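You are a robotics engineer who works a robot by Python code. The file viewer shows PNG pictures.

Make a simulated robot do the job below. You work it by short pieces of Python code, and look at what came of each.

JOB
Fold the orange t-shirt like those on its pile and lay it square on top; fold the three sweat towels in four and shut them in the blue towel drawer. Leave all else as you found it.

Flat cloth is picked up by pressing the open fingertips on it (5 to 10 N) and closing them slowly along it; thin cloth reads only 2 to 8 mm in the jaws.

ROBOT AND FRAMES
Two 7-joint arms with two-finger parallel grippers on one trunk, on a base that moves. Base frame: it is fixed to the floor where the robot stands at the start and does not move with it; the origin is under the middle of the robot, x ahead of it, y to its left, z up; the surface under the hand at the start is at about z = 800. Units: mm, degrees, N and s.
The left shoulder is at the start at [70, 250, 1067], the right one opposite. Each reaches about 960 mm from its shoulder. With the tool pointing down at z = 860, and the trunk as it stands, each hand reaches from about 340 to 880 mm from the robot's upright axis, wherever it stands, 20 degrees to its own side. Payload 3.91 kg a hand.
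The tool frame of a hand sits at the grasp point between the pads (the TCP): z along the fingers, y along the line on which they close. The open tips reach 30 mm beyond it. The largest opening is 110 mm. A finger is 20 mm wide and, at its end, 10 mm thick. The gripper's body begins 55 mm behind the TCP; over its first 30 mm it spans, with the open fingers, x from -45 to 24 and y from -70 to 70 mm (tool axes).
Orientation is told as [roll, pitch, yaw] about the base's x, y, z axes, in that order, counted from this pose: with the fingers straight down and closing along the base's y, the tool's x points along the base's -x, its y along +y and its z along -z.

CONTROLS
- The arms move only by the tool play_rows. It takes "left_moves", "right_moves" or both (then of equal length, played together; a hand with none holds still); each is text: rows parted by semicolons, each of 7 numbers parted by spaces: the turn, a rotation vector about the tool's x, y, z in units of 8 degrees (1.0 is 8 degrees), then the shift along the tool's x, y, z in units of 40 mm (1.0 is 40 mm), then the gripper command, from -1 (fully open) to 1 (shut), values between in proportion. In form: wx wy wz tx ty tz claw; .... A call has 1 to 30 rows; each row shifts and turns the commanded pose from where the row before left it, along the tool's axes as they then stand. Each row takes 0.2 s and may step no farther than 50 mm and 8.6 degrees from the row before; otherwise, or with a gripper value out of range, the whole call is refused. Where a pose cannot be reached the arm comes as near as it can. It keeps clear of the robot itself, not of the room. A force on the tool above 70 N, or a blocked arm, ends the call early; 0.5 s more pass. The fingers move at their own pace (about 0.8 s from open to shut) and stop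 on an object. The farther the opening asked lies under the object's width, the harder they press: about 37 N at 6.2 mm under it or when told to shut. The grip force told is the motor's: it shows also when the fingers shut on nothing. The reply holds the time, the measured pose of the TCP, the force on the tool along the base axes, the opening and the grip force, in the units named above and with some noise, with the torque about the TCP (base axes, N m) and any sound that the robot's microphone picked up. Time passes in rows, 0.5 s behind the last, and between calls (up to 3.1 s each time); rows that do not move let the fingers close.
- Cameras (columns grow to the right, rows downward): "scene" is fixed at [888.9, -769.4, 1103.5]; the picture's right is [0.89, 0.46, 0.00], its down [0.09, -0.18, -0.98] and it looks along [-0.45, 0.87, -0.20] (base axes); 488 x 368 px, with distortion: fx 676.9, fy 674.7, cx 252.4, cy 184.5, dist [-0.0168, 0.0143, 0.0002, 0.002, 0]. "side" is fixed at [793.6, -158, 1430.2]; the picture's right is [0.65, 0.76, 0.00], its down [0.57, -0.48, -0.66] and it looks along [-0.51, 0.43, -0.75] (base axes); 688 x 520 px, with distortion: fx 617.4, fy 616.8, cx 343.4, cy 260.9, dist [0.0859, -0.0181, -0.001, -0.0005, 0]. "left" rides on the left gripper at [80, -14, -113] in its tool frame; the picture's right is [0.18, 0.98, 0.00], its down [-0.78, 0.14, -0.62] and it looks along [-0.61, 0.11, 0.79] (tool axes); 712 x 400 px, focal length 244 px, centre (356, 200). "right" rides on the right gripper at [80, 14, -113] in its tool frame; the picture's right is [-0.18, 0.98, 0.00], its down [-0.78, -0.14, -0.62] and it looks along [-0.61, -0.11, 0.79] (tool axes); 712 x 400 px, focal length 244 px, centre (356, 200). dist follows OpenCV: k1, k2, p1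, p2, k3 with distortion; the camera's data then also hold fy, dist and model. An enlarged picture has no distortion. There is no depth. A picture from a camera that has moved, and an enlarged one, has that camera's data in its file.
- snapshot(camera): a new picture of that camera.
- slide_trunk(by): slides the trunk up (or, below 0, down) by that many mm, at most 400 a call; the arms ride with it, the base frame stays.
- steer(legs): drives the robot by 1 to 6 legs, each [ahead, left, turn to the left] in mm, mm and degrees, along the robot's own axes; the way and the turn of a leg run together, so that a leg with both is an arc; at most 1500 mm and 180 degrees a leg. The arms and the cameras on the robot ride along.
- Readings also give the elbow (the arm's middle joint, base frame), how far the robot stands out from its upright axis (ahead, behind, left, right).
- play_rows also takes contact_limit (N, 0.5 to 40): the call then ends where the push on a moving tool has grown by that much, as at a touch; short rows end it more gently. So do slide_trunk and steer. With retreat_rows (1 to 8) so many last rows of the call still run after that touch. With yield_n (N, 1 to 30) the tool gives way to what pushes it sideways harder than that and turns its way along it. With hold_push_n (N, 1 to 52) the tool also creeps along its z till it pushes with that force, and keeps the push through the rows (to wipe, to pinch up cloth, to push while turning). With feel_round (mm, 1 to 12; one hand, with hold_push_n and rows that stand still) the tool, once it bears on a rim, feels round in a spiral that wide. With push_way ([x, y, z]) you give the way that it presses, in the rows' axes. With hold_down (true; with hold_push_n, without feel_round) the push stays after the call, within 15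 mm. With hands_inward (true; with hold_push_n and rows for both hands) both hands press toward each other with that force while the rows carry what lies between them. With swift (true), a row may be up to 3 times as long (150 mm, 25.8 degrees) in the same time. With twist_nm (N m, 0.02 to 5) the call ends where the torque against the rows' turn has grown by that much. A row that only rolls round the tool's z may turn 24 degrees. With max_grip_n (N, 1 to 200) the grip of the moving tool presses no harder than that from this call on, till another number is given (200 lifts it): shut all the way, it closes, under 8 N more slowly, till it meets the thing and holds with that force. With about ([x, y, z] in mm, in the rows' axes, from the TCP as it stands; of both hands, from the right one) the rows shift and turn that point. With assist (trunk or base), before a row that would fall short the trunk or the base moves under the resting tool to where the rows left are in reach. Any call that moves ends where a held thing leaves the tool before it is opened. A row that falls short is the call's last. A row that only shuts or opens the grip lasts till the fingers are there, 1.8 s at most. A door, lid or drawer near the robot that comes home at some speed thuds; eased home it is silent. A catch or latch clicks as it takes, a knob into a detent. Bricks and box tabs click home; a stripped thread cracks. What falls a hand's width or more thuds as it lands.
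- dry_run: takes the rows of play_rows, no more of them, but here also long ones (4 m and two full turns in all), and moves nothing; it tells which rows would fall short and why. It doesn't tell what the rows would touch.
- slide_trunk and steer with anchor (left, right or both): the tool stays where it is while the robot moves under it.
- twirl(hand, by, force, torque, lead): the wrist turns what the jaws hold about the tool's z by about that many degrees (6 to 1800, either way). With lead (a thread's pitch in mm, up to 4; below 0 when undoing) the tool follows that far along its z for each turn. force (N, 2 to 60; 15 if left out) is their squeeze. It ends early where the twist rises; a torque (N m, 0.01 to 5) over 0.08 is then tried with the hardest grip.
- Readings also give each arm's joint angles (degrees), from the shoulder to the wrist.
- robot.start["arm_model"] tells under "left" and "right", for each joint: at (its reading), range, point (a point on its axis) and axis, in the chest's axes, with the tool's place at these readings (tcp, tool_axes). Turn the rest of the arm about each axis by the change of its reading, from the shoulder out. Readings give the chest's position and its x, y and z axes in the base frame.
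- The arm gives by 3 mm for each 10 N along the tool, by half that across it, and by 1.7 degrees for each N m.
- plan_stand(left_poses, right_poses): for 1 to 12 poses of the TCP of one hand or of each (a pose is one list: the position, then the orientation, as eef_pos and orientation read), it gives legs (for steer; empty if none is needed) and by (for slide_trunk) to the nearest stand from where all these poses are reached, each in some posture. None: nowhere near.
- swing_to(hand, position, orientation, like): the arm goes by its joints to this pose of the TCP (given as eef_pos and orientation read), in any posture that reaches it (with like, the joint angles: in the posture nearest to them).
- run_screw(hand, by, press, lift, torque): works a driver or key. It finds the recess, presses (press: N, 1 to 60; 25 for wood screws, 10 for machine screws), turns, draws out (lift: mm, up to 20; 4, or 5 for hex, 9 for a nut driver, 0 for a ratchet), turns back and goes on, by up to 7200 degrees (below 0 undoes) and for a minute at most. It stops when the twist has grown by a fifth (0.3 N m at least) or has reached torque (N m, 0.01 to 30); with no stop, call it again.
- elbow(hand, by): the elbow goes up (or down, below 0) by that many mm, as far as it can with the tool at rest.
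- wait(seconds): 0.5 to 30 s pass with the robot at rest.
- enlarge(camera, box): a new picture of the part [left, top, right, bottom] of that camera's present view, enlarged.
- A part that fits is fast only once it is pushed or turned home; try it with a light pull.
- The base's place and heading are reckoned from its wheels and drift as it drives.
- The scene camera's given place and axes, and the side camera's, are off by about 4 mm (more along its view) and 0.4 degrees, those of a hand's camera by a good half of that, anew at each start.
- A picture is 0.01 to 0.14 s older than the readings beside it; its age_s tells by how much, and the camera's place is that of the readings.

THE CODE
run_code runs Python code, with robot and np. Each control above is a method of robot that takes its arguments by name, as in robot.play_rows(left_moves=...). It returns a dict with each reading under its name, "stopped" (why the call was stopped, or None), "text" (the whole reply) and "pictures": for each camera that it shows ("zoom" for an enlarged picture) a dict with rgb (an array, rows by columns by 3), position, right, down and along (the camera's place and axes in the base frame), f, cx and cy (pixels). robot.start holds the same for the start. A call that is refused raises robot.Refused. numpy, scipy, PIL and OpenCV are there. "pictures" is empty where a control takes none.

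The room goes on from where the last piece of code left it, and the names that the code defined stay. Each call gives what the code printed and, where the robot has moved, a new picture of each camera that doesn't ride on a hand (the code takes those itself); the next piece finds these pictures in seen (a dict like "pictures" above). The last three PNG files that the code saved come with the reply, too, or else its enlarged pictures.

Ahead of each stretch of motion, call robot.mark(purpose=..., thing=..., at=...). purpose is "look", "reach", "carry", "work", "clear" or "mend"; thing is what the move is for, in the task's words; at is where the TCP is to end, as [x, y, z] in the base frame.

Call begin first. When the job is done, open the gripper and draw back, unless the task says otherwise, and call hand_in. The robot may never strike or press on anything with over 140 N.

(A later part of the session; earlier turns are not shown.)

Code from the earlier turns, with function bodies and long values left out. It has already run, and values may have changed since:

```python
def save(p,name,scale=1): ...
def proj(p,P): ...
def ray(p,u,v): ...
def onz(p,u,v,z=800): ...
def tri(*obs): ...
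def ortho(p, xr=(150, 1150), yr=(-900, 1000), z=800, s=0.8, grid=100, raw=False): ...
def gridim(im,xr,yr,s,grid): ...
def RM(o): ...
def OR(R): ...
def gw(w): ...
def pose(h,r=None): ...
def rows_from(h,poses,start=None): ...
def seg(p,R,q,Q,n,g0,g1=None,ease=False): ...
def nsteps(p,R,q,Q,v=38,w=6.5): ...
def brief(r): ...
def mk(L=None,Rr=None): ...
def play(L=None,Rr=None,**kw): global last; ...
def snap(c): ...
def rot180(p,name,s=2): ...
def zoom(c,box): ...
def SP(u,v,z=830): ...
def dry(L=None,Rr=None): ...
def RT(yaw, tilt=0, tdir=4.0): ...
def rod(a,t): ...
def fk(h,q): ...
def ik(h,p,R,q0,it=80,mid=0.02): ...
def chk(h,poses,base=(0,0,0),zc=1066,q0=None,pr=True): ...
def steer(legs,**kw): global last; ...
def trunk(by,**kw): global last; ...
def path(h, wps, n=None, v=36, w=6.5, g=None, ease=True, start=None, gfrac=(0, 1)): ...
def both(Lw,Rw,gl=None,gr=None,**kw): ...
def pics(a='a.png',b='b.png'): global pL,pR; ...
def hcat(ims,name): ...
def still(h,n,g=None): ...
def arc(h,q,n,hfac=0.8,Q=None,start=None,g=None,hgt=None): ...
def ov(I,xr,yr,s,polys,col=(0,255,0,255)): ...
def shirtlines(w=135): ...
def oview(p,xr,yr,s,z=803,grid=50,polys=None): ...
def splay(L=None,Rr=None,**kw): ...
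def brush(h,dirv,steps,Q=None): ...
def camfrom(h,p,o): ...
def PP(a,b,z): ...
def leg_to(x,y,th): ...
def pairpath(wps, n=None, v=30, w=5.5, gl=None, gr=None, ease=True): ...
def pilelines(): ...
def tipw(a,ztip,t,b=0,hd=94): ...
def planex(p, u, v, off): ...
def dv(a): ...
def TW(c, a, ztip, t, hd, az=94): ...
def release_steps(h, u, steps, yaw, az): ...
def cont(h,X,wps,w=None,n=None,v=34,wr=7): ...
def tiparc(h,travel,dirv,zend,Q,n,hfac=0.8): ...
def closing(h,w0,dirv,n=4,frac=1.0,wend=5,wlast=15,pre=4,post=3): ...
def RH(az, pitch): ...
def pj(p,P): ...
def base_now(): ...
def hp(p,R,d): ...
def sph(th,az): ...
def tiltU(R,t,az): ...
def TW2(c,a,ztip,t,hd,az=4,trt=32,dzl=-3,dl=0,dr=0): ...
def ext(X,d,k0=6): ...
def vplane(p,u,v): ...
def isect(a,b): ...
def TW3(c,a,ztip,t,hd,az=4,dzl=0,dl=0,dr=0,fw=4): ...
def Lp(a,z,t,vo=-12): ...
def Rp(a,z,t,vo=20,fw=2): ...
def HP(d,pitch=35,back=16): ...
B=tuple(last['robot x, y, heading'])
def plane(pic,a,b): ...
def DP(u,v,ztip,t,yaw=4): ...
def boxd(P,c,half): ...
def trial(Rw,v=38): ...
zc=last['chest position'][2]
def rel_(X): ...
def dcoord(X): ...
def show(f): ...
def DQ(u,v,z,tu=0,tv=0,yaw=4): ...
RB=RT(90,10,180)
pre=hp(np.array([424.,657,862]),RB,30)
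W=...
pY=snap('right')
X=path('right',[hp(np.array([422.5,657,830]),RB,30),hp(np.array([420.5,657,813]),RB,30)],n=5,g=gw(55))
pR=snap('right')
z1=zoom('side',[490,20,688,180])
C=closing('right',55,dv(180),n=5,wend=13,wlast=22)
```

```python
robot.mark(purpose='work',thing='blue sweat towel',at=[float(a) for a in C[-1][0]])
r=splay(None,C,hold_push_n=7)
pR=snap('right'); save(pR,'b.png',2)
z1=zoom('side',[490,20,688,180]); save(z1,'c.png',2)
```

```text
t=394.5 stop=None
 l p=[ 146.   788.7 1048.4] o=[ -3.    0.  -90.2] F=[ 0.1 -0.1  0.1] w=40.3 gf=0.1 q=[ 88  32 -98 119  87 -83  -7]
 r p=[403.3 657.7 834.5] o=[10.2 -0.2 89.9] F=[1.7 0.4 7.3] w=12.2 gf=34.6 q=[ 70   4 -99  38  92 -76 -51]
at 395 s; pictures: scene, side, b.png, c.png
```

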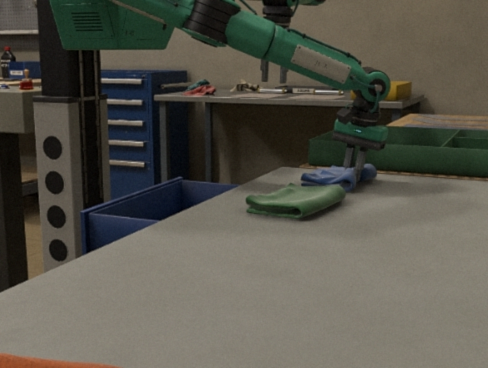

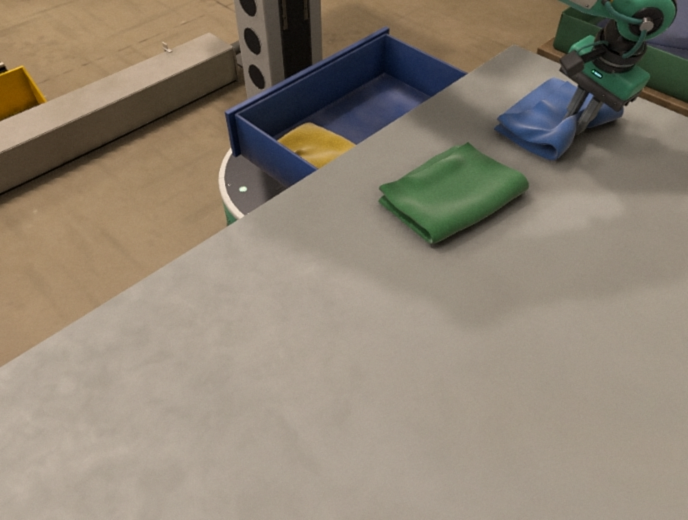

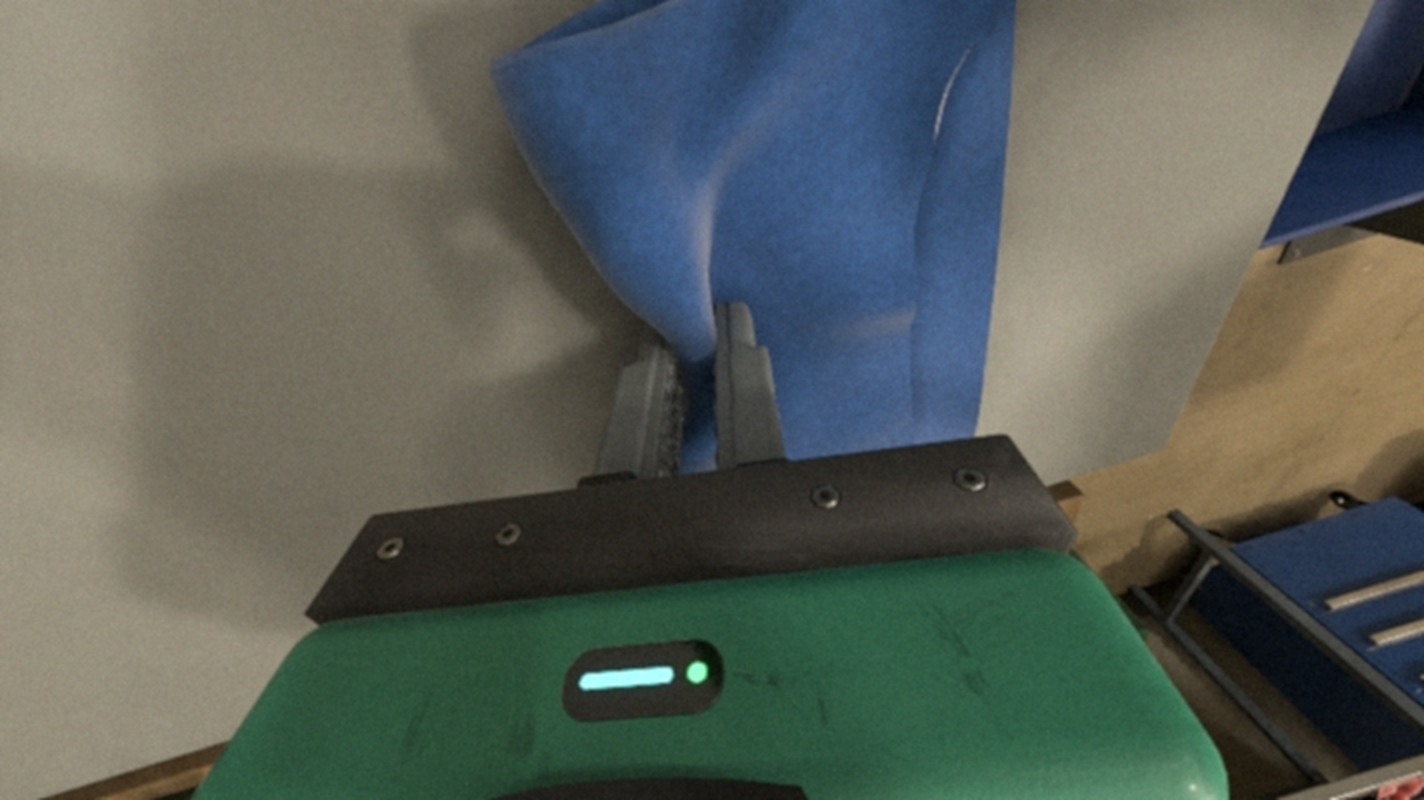

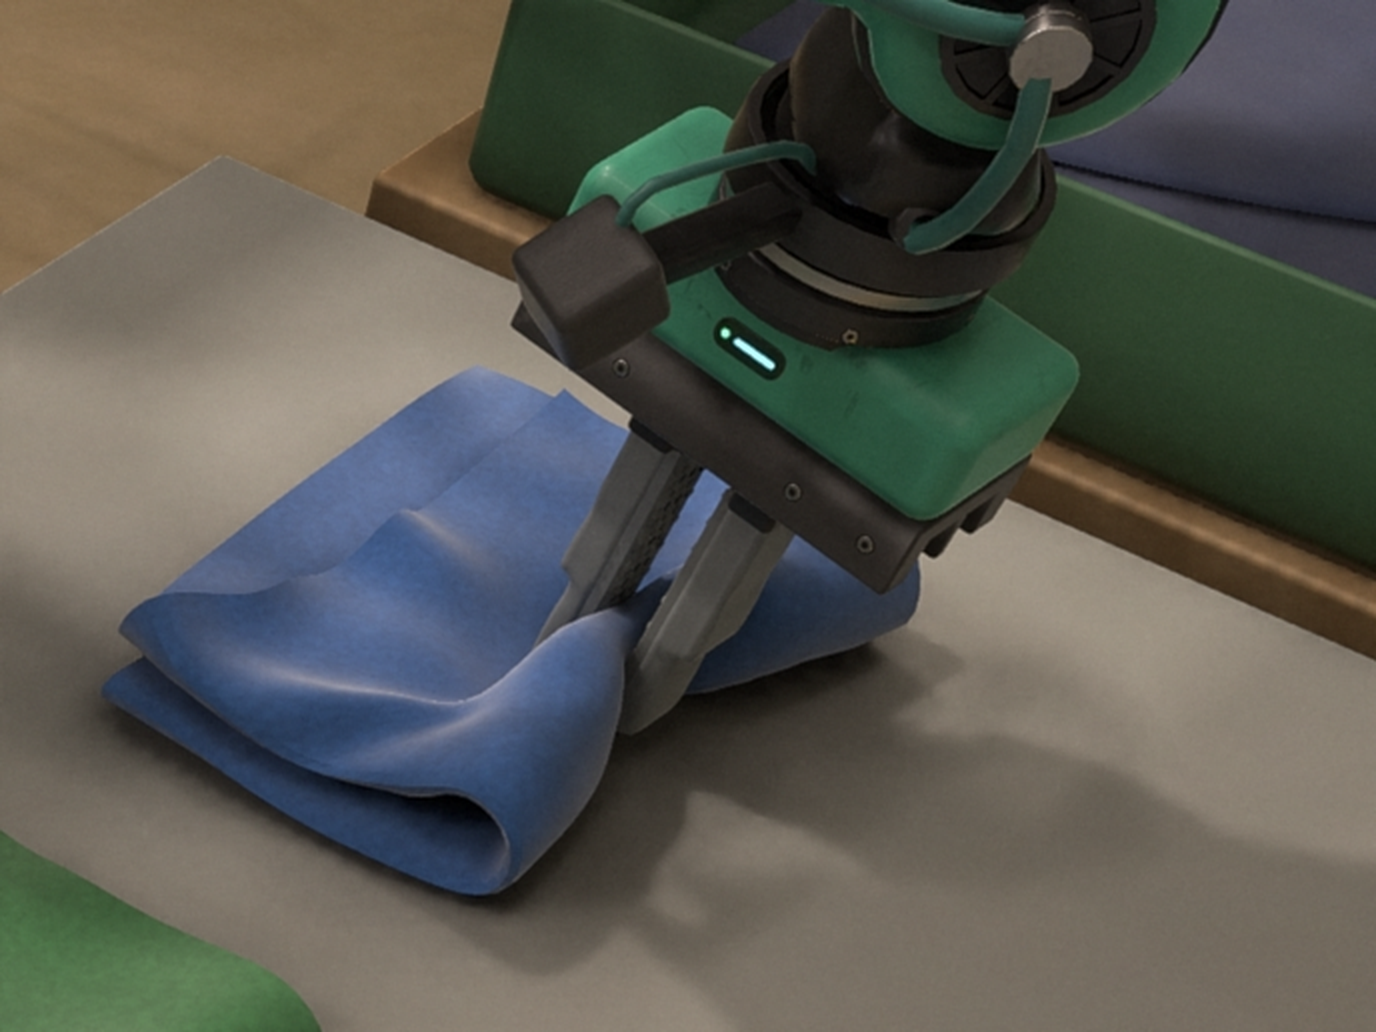

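```python
W=[hp(np.array([385.,657,860]),RT(90,10,180),30),hp(np.array([330.,652,935]),RT(84,6,180),30),hp(np.array([215.,632,952]),RT(50,2,180),30),DQ(108,20,925,0,0,12),DQ(120,2,860,0,0,4)]
X=path('right',W,g=1.0,v=30,w=6)
print(len(X),dry(None,X))
_=chk('right',[(x[0],x[1]) for x in X[::3]],B,zc)
```

```text
22 every row is in reach
   r [401. 658. 851.] q [ 71   4 -99  40  92 -77 -50] err 0 0 margin 27 j2 elbow [ 163.  443. 1171.]
   r [379. 656. 913.] q [ 76  12 -99  58  92 -79 -39] err 0 0 margin 35 j2 elbow [ 173.  392. 1208.]
   r [325. 651. 967.] q [ 81  20 -99  79  89 -79 -18] err 0 0 margin 36 j6 elbow [ 170.  335. 1243.]
   r [262. 639. 979.] q [  83   26 -100   96   85  -78   11] err 0 0 margin 37 j6 elbow [ 159.  295. 1253.]
   r [190. 630. 981.] q [  82   30 -102  110   80  -78   42] err 0 0 margin 34 j4 elbow [ 149.  271. 1252.]
   r [111. 625. 970.] q [  79   31 -103  122   73  -79   72] err 0 0 margin 22 j4 elbow [ 143.  263. 1234.]
   r [ 66. 624. 950.] q [  75   30 -105  127   66  -81   94] err 0 0 margin 17 j4 elbow [ 138.  267. 1207.]
   r [ 51. 634. 890.] q [  68   28 -108  123   58  -78  101] err 0 0 margin 21 j4 elbow [ 131.  283. 1164.]
at 395 s; pictures: scene, side
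```

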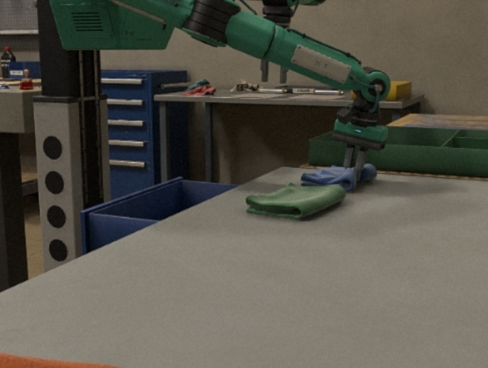

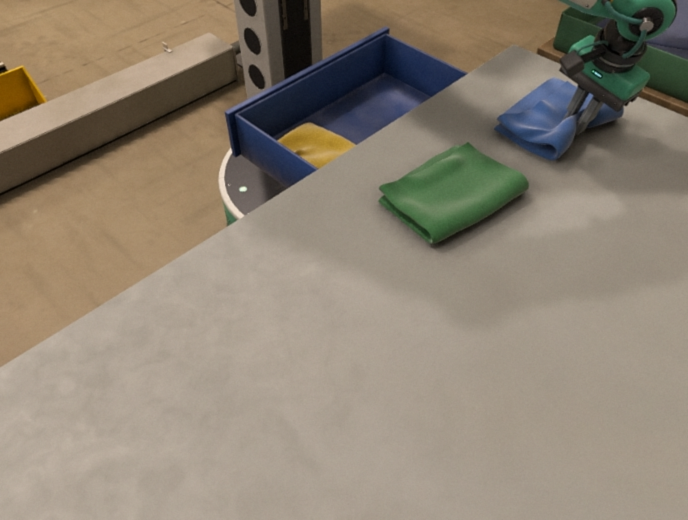

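```python
robot.mark(purpose='carry',thing='blue sweat towel',at=[float(a) for a in X[-1][0]])
r=splay(None,X)
zS=zoom('side',[300,0,480,135]); save(zS,'c.png',2)
zC=zoom('scene',[120,90,300,240]); save(zC,'a.png',1)
pR=snap('right'); save(pR,'b.png',2); pL=snap('left')
```

```text
t=400.1 stop=None
 l p=[ 146.3  788.  1048.4] o=[ -3.    0.  -90.2] F=[ 0.1 -0.1  0.2] w=40.3 gf=0.1 q=[ 88  32 -98 119  87 -83  -7]
 r p=[ 50.3 634.7 886.1] o=[-0.4  0.   3.9] F=[-0.1  0.  -0.4] w=11.2 gf=31.8 q=[  67   28 -107  124   57  -80  102]
at 402 s; pictures: scene, side, c.png, a.png, b.png
```

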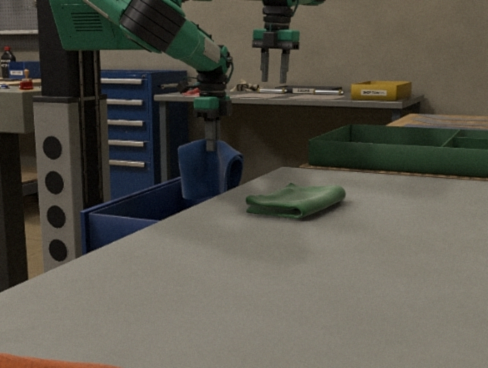

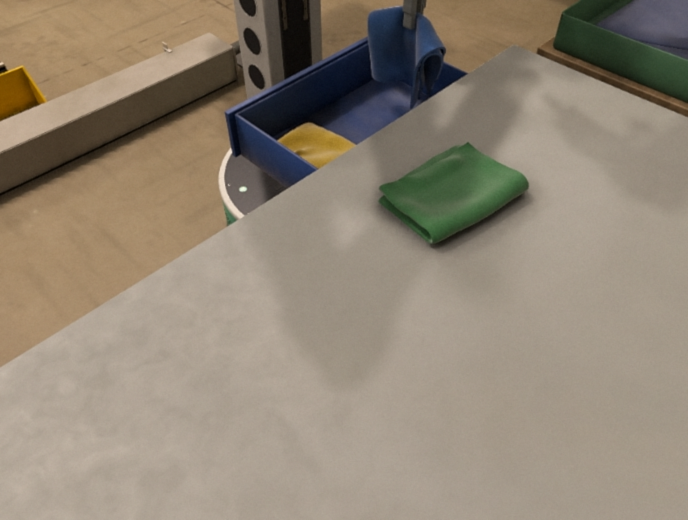

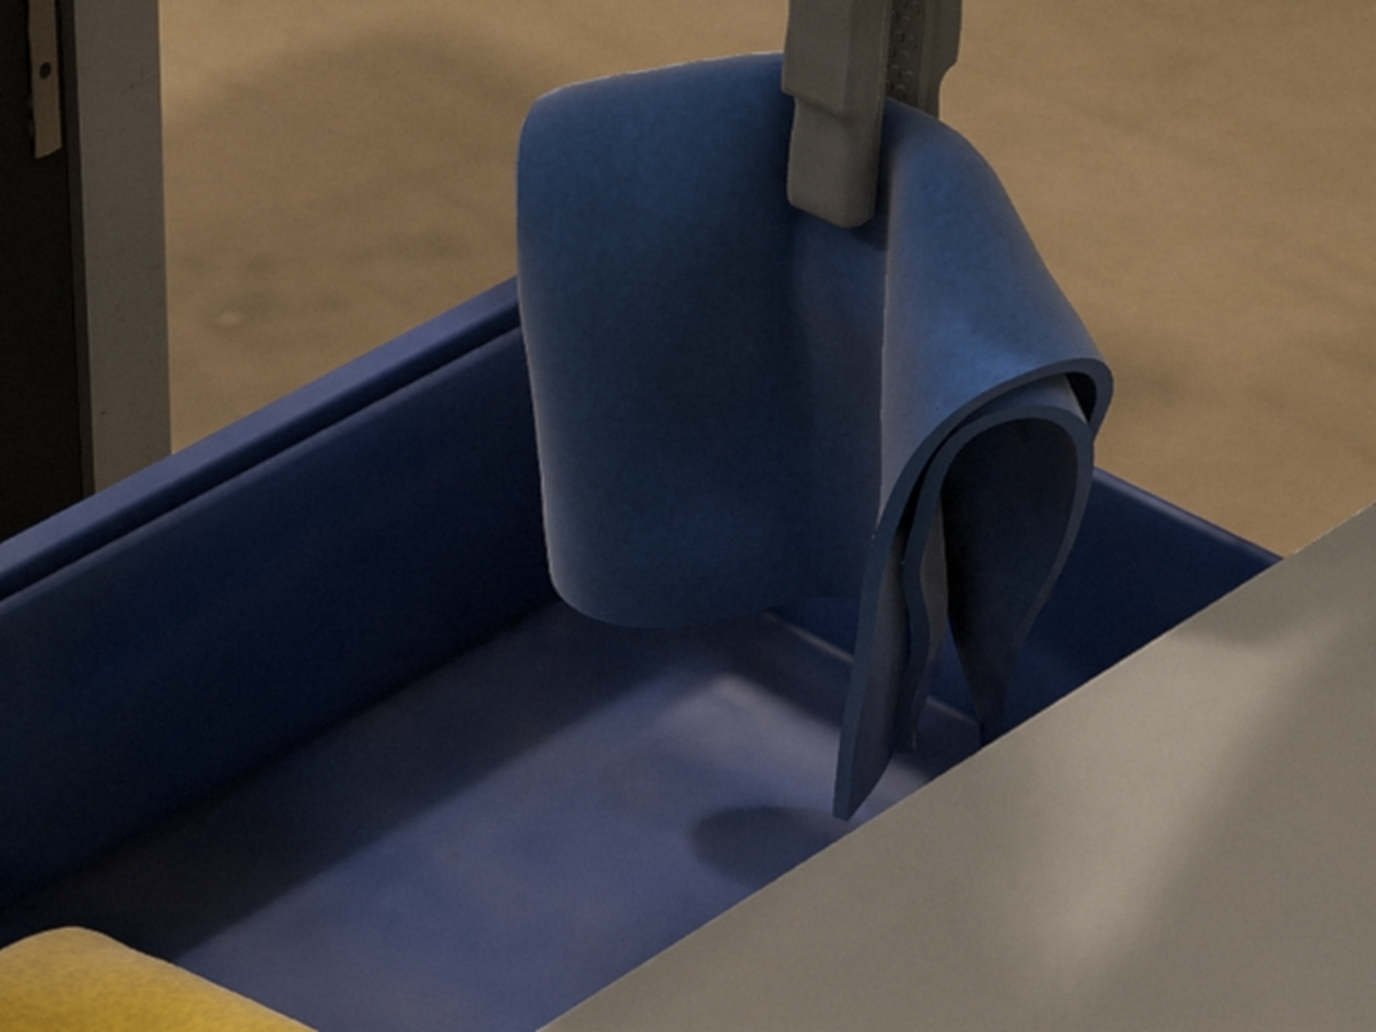

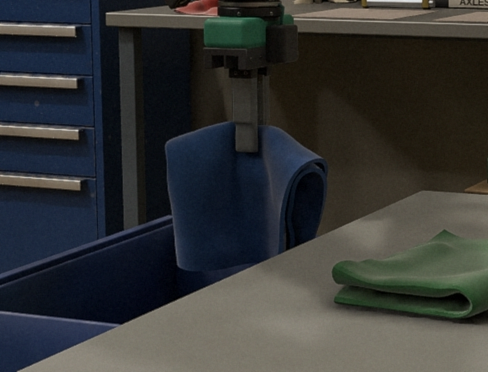

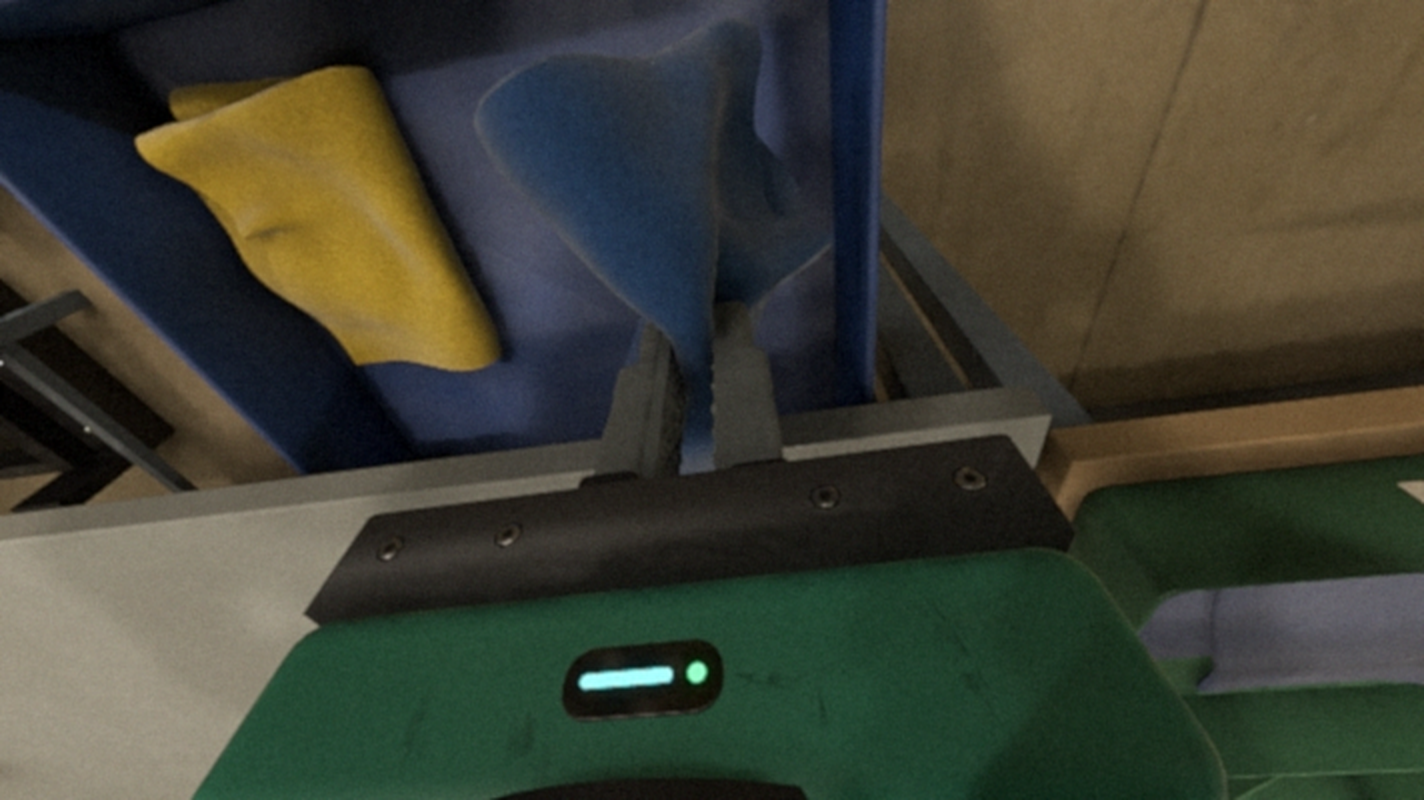

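```python
zL=zoom('left',[230,90,400,250]); save(zL,'a.png',2); save(pL,'b.png',2)
print(np.round(dcoord(pose('right')[0])))
```

```text
[  1. 120. 886.]
at 402 s; pictures: a.png, b.png
```

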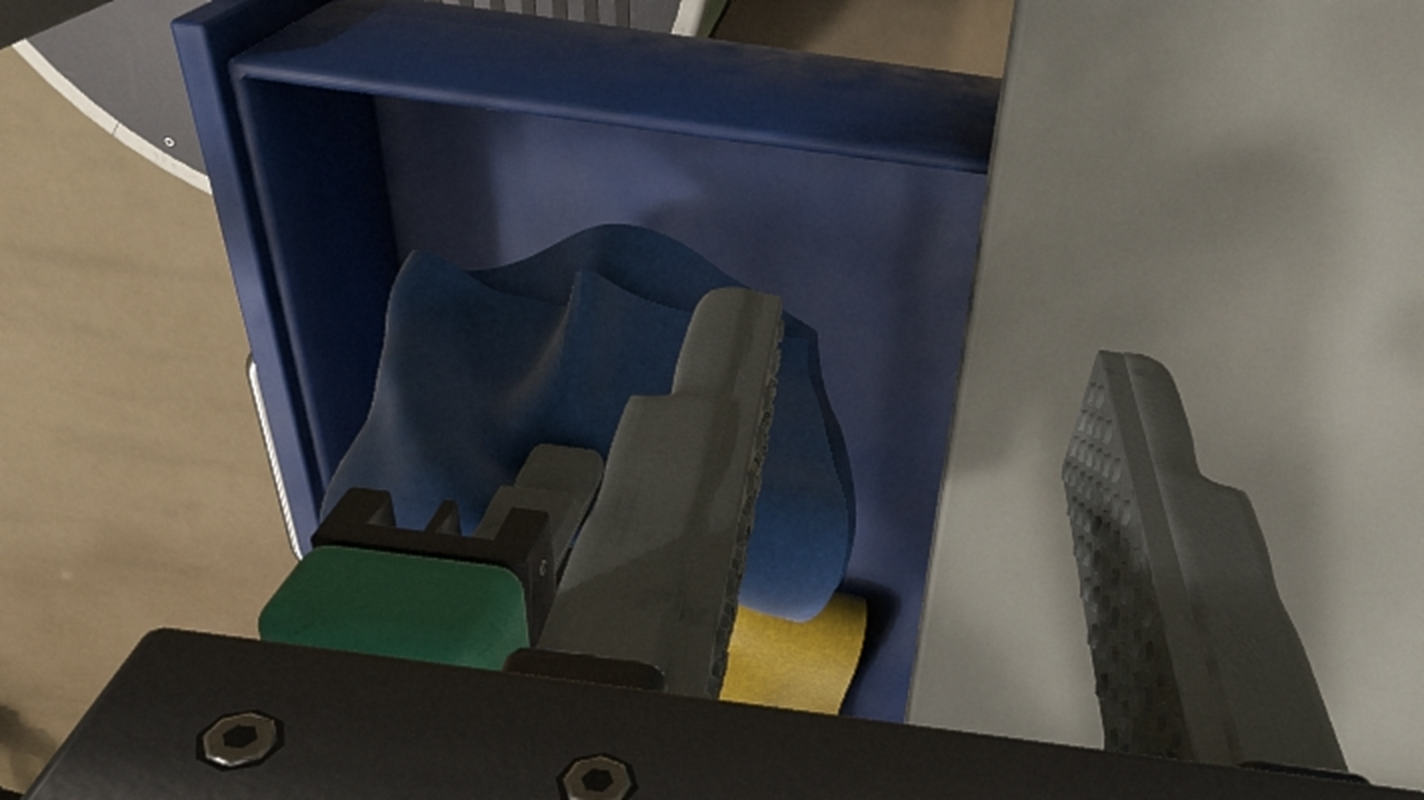

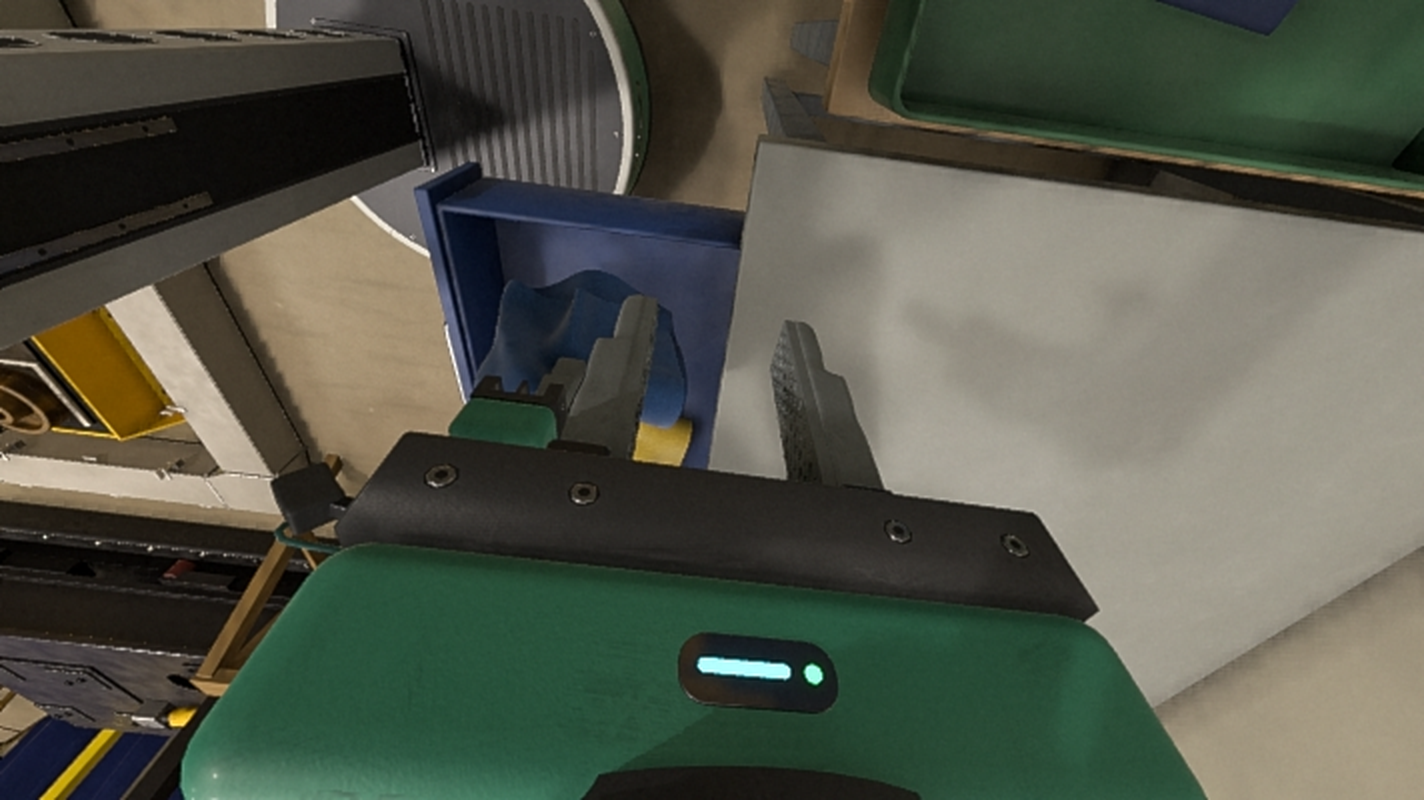

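```python
def offs(p,d=(5,-5,0)):
    q=dict(p); q['position']=np.array(p['position'])+np.array(d); return q
def onv(p,u_,v_,vv):
    A=onz(p,u_,v_,900); Bq=onz(p,u_,v_,700); a=dcoord(A); b=dcoord(Bq)
    t=(vv-a[0])/(b[0]-a[0]); return a+(b-a)*t
zS2=offs(zS); zC2=offs(zC)
o=tri((zS2,600/2,622/2),(zC2,188,270)); print('near wing bottom',np.round(dcoord(o[0])),o[1])
o=tri((zS2,530/2,105/2),(zC2,166,142)); print('near spine end',np.round(dcoord(o[0])),o[1])
o=tri((zS2,1085/2,362/2),(zC2,320,160)); print('far spine end',np.round(dcoord(o[0])),o[1])
for vv in (60,75,90): print(vv,np.round(onv(zS2,845/2,820/2,vv)),np.round(onv(zS2,908/2,750/2,vv)),np.round(onv(zS2,985/2,745/2,vv)))
o=tri((zL,413/2,252/2),(pR,735/2,22/2)); print('top near corner',np.round(dcoord(o[0])),o[1])
for z in (750,765): print('keel',np.round(dcoord(onz(zL,625/2,226/2,z))),'far top corner',np.round(dcoord(onz(zL,815/2,332/2,z))))
```

```text
near wing bottom [-44.  82. 738.] [4.780245473080059, 4.780245473080096]
near spine end [-70.  82. 866.] [0.49244450480936436, 0.4924445048093132]
far spine end [ 88. 103. 855.] [1.5770882352284878, 1.577088235228234]
60 [ 60.  67. 732.] [ 60.  90. 742.] [ 60. 122. 728.]
75 [ 75.  49. 749.] [ 75.  70. 758.] [ 75. 102. 744.]
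90 [ 90.  30. 765.] [ 90.  51. 774.] [ 90.  82. 761.]
top near corner [-78. 143. 756.] [1.0290422105413302, 1.0290422105412835]
keel [ -3. 161. 750.] far top corner [ 68. 128. 750.]
keel [  1. 168. 765.] far top corner [ 69. 136. 765.]
at 402 s; pictures: none, as the robot has not moved
```

```python
W=[DQ(122,0,828,14),DQ(112,-1,799,23),DQ(78,-2,774,27),DQ(52,-2,750,26)]
X=path('right',W,g=1.0,v=17,w=5)
print(len(X))
robot.mark(purpose='carry',thing='blue sweat towel',at=[float(a) for a in DQ(2,-2,690,13)[0]])
r=splay(None,X)
zS=zoom('side',[290,10,470,145]); save(zS,'c.png',2)
pR=snap('right'); save(pR,'b.png',2); zL=zoom('left',[230,90,400,250]); save(zL,'a.png',2)
```

```text
11
t=404.8 stop=None
 l p=[ 146.   787.5 1048.7] o=[ -3.    0.  -90.2] F=[ 0.3 -0.1  0.2] w=40.3 gf=0.0 q=[ 88  32 -98 119  87 -83  -7]
 r p=[ 53.5 554.1 776.7] o=[26.1 -0.1  3.9] F=[ 0.1 -0.4  0.6] w=10.9 gf=31.3 q=[  54   50 -110  115   48  -36   79]
at 405 s; pictures: scene, side, c.png, b.png, a.png
```

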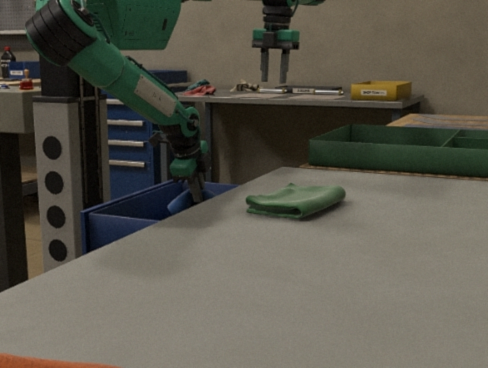

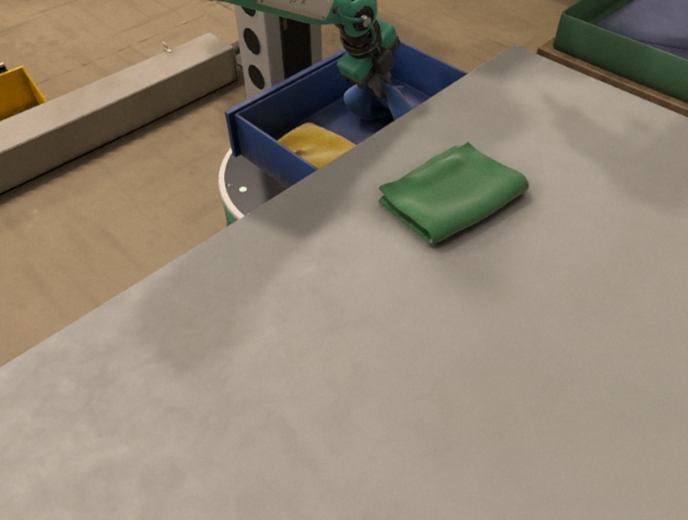

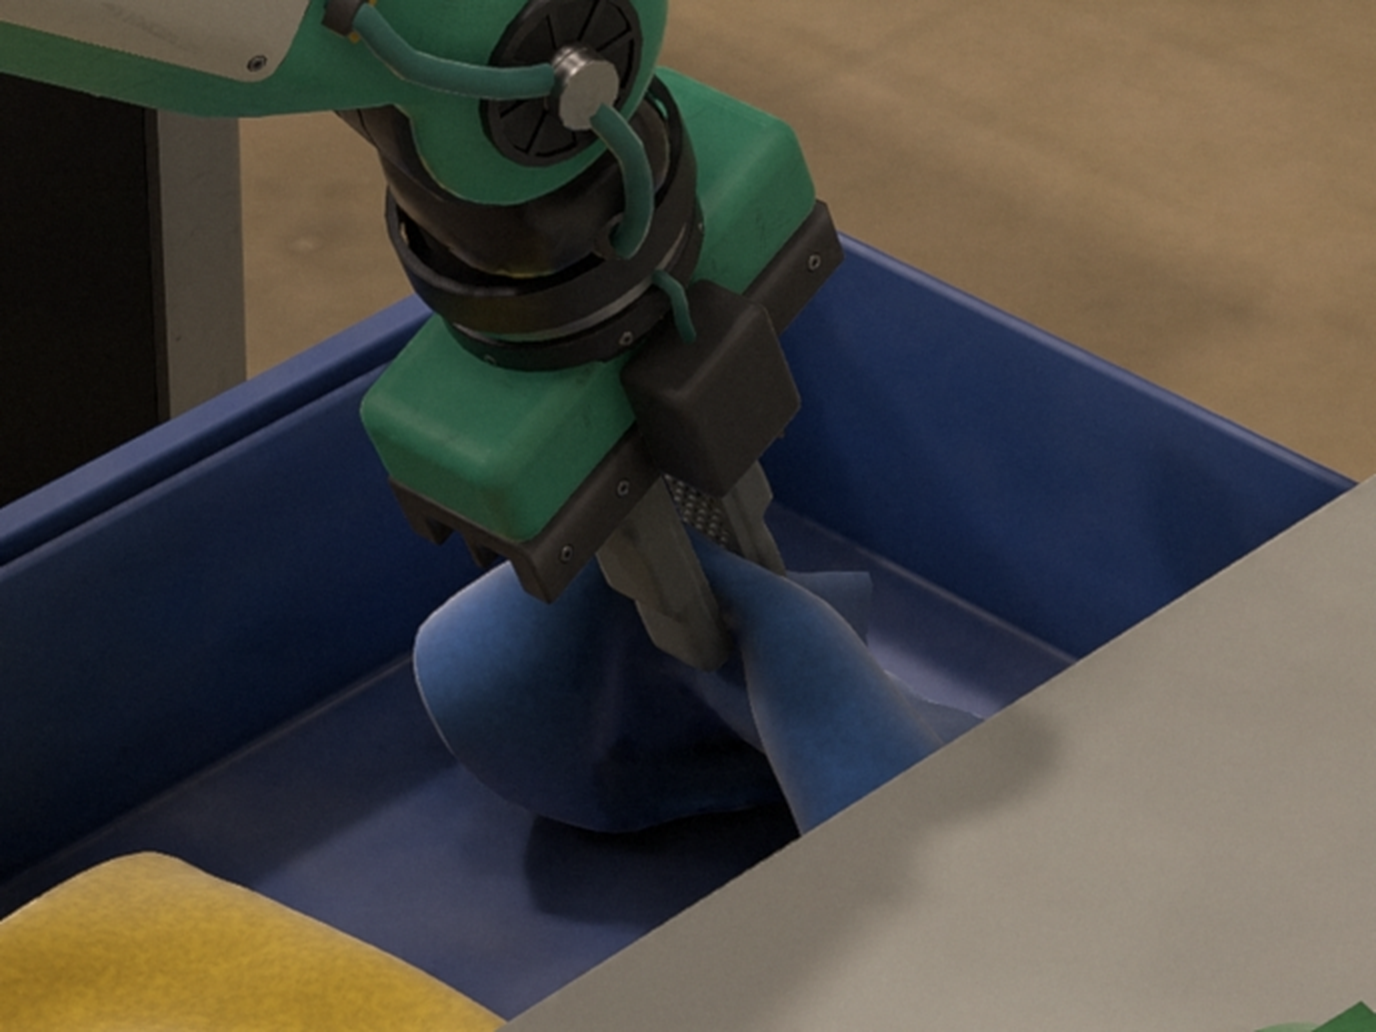

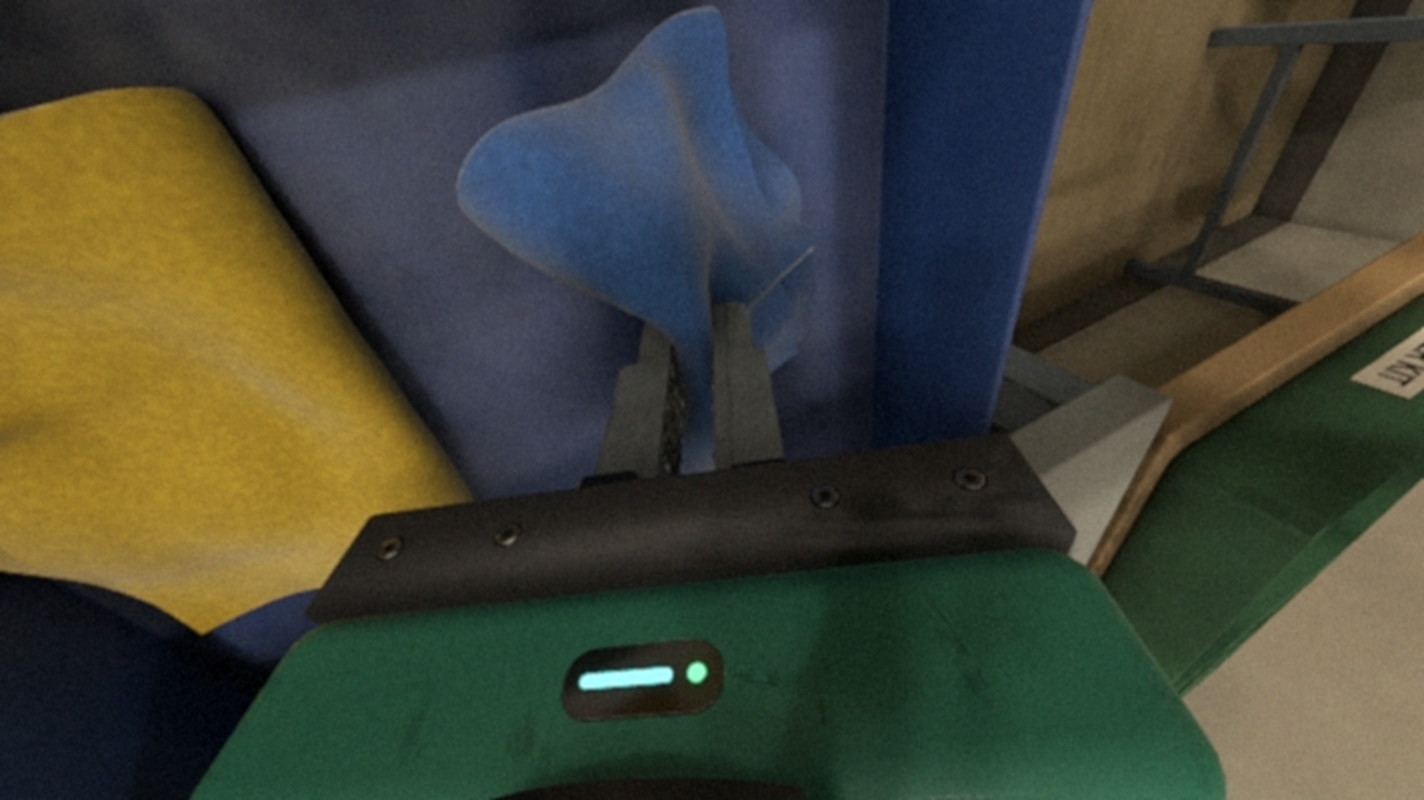

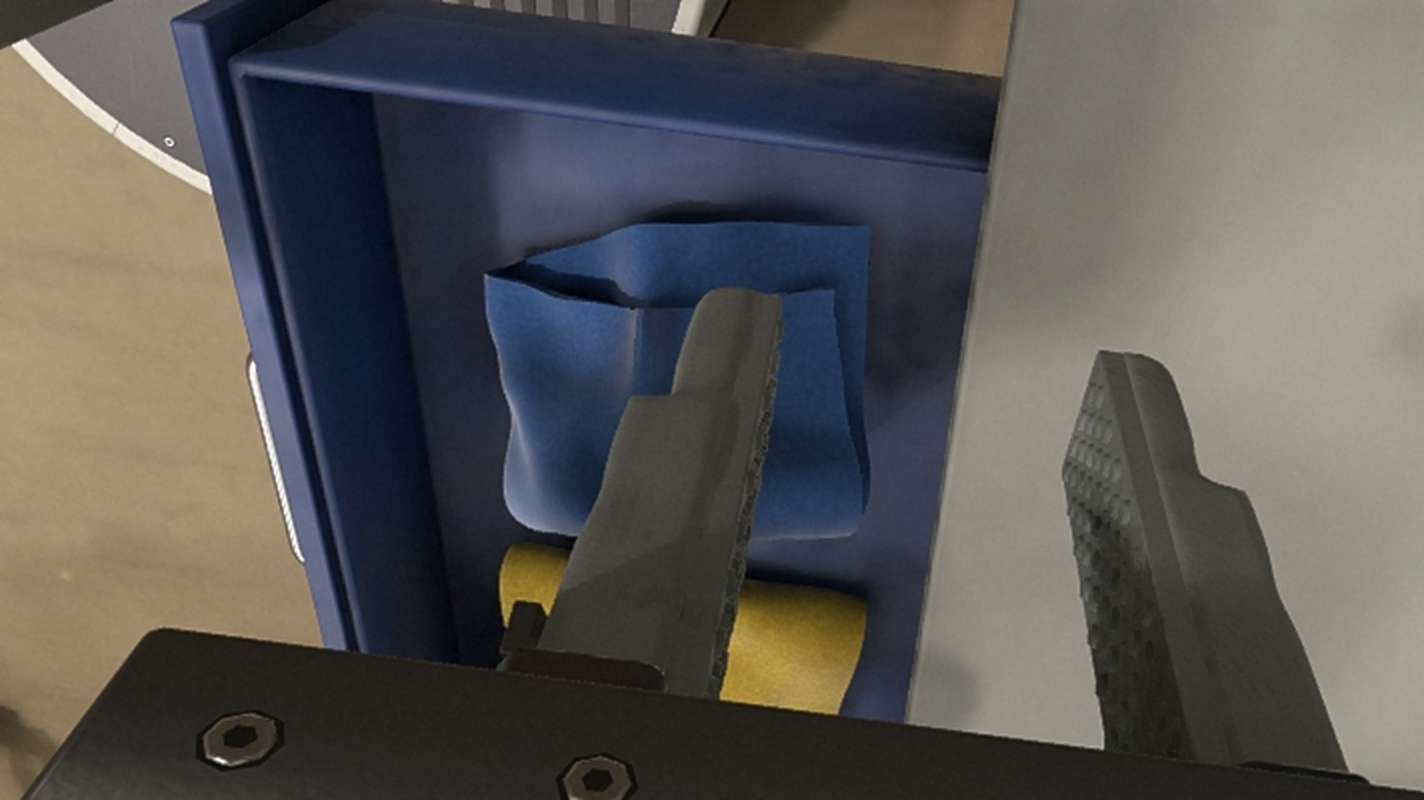

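```python
W=[DQ(22,-2,722,21),DQ(2,-2,698,15),DQ(-1,-2,684,12)]
X=path('right',W,g=1.0,v=15,w=4)
print(len(X))
r=splay(None,X)
zS=zoom('side',[290,10,470,145]); save(zS,'c.png',2)
pR=snap('right'); save(pR,'b.png',2); zL=zoom('left',[230,90,400,250]); save(zL,'a.png',2)
```

```text
6
t=406.4 stop=None
 l p=[ 145.9  787.7 1048.8] o=[ -3.    0.  -90.2] F=[ 0.2 -0.1  0.2] w=40.3 gf=0.0 q=[ 88  32 -98 119  87 -83  -7]
 r p=[ 56.  507.5 713.8] o=[12.1 -0.1  4.3] F=[ 0.5 -0.6  4. ] w=11.2 gf=31.6 q=[  52   46 -113  108   43  -44   81]
at 406 s; pictures: scene, side, c.png, b.png, a.png
```

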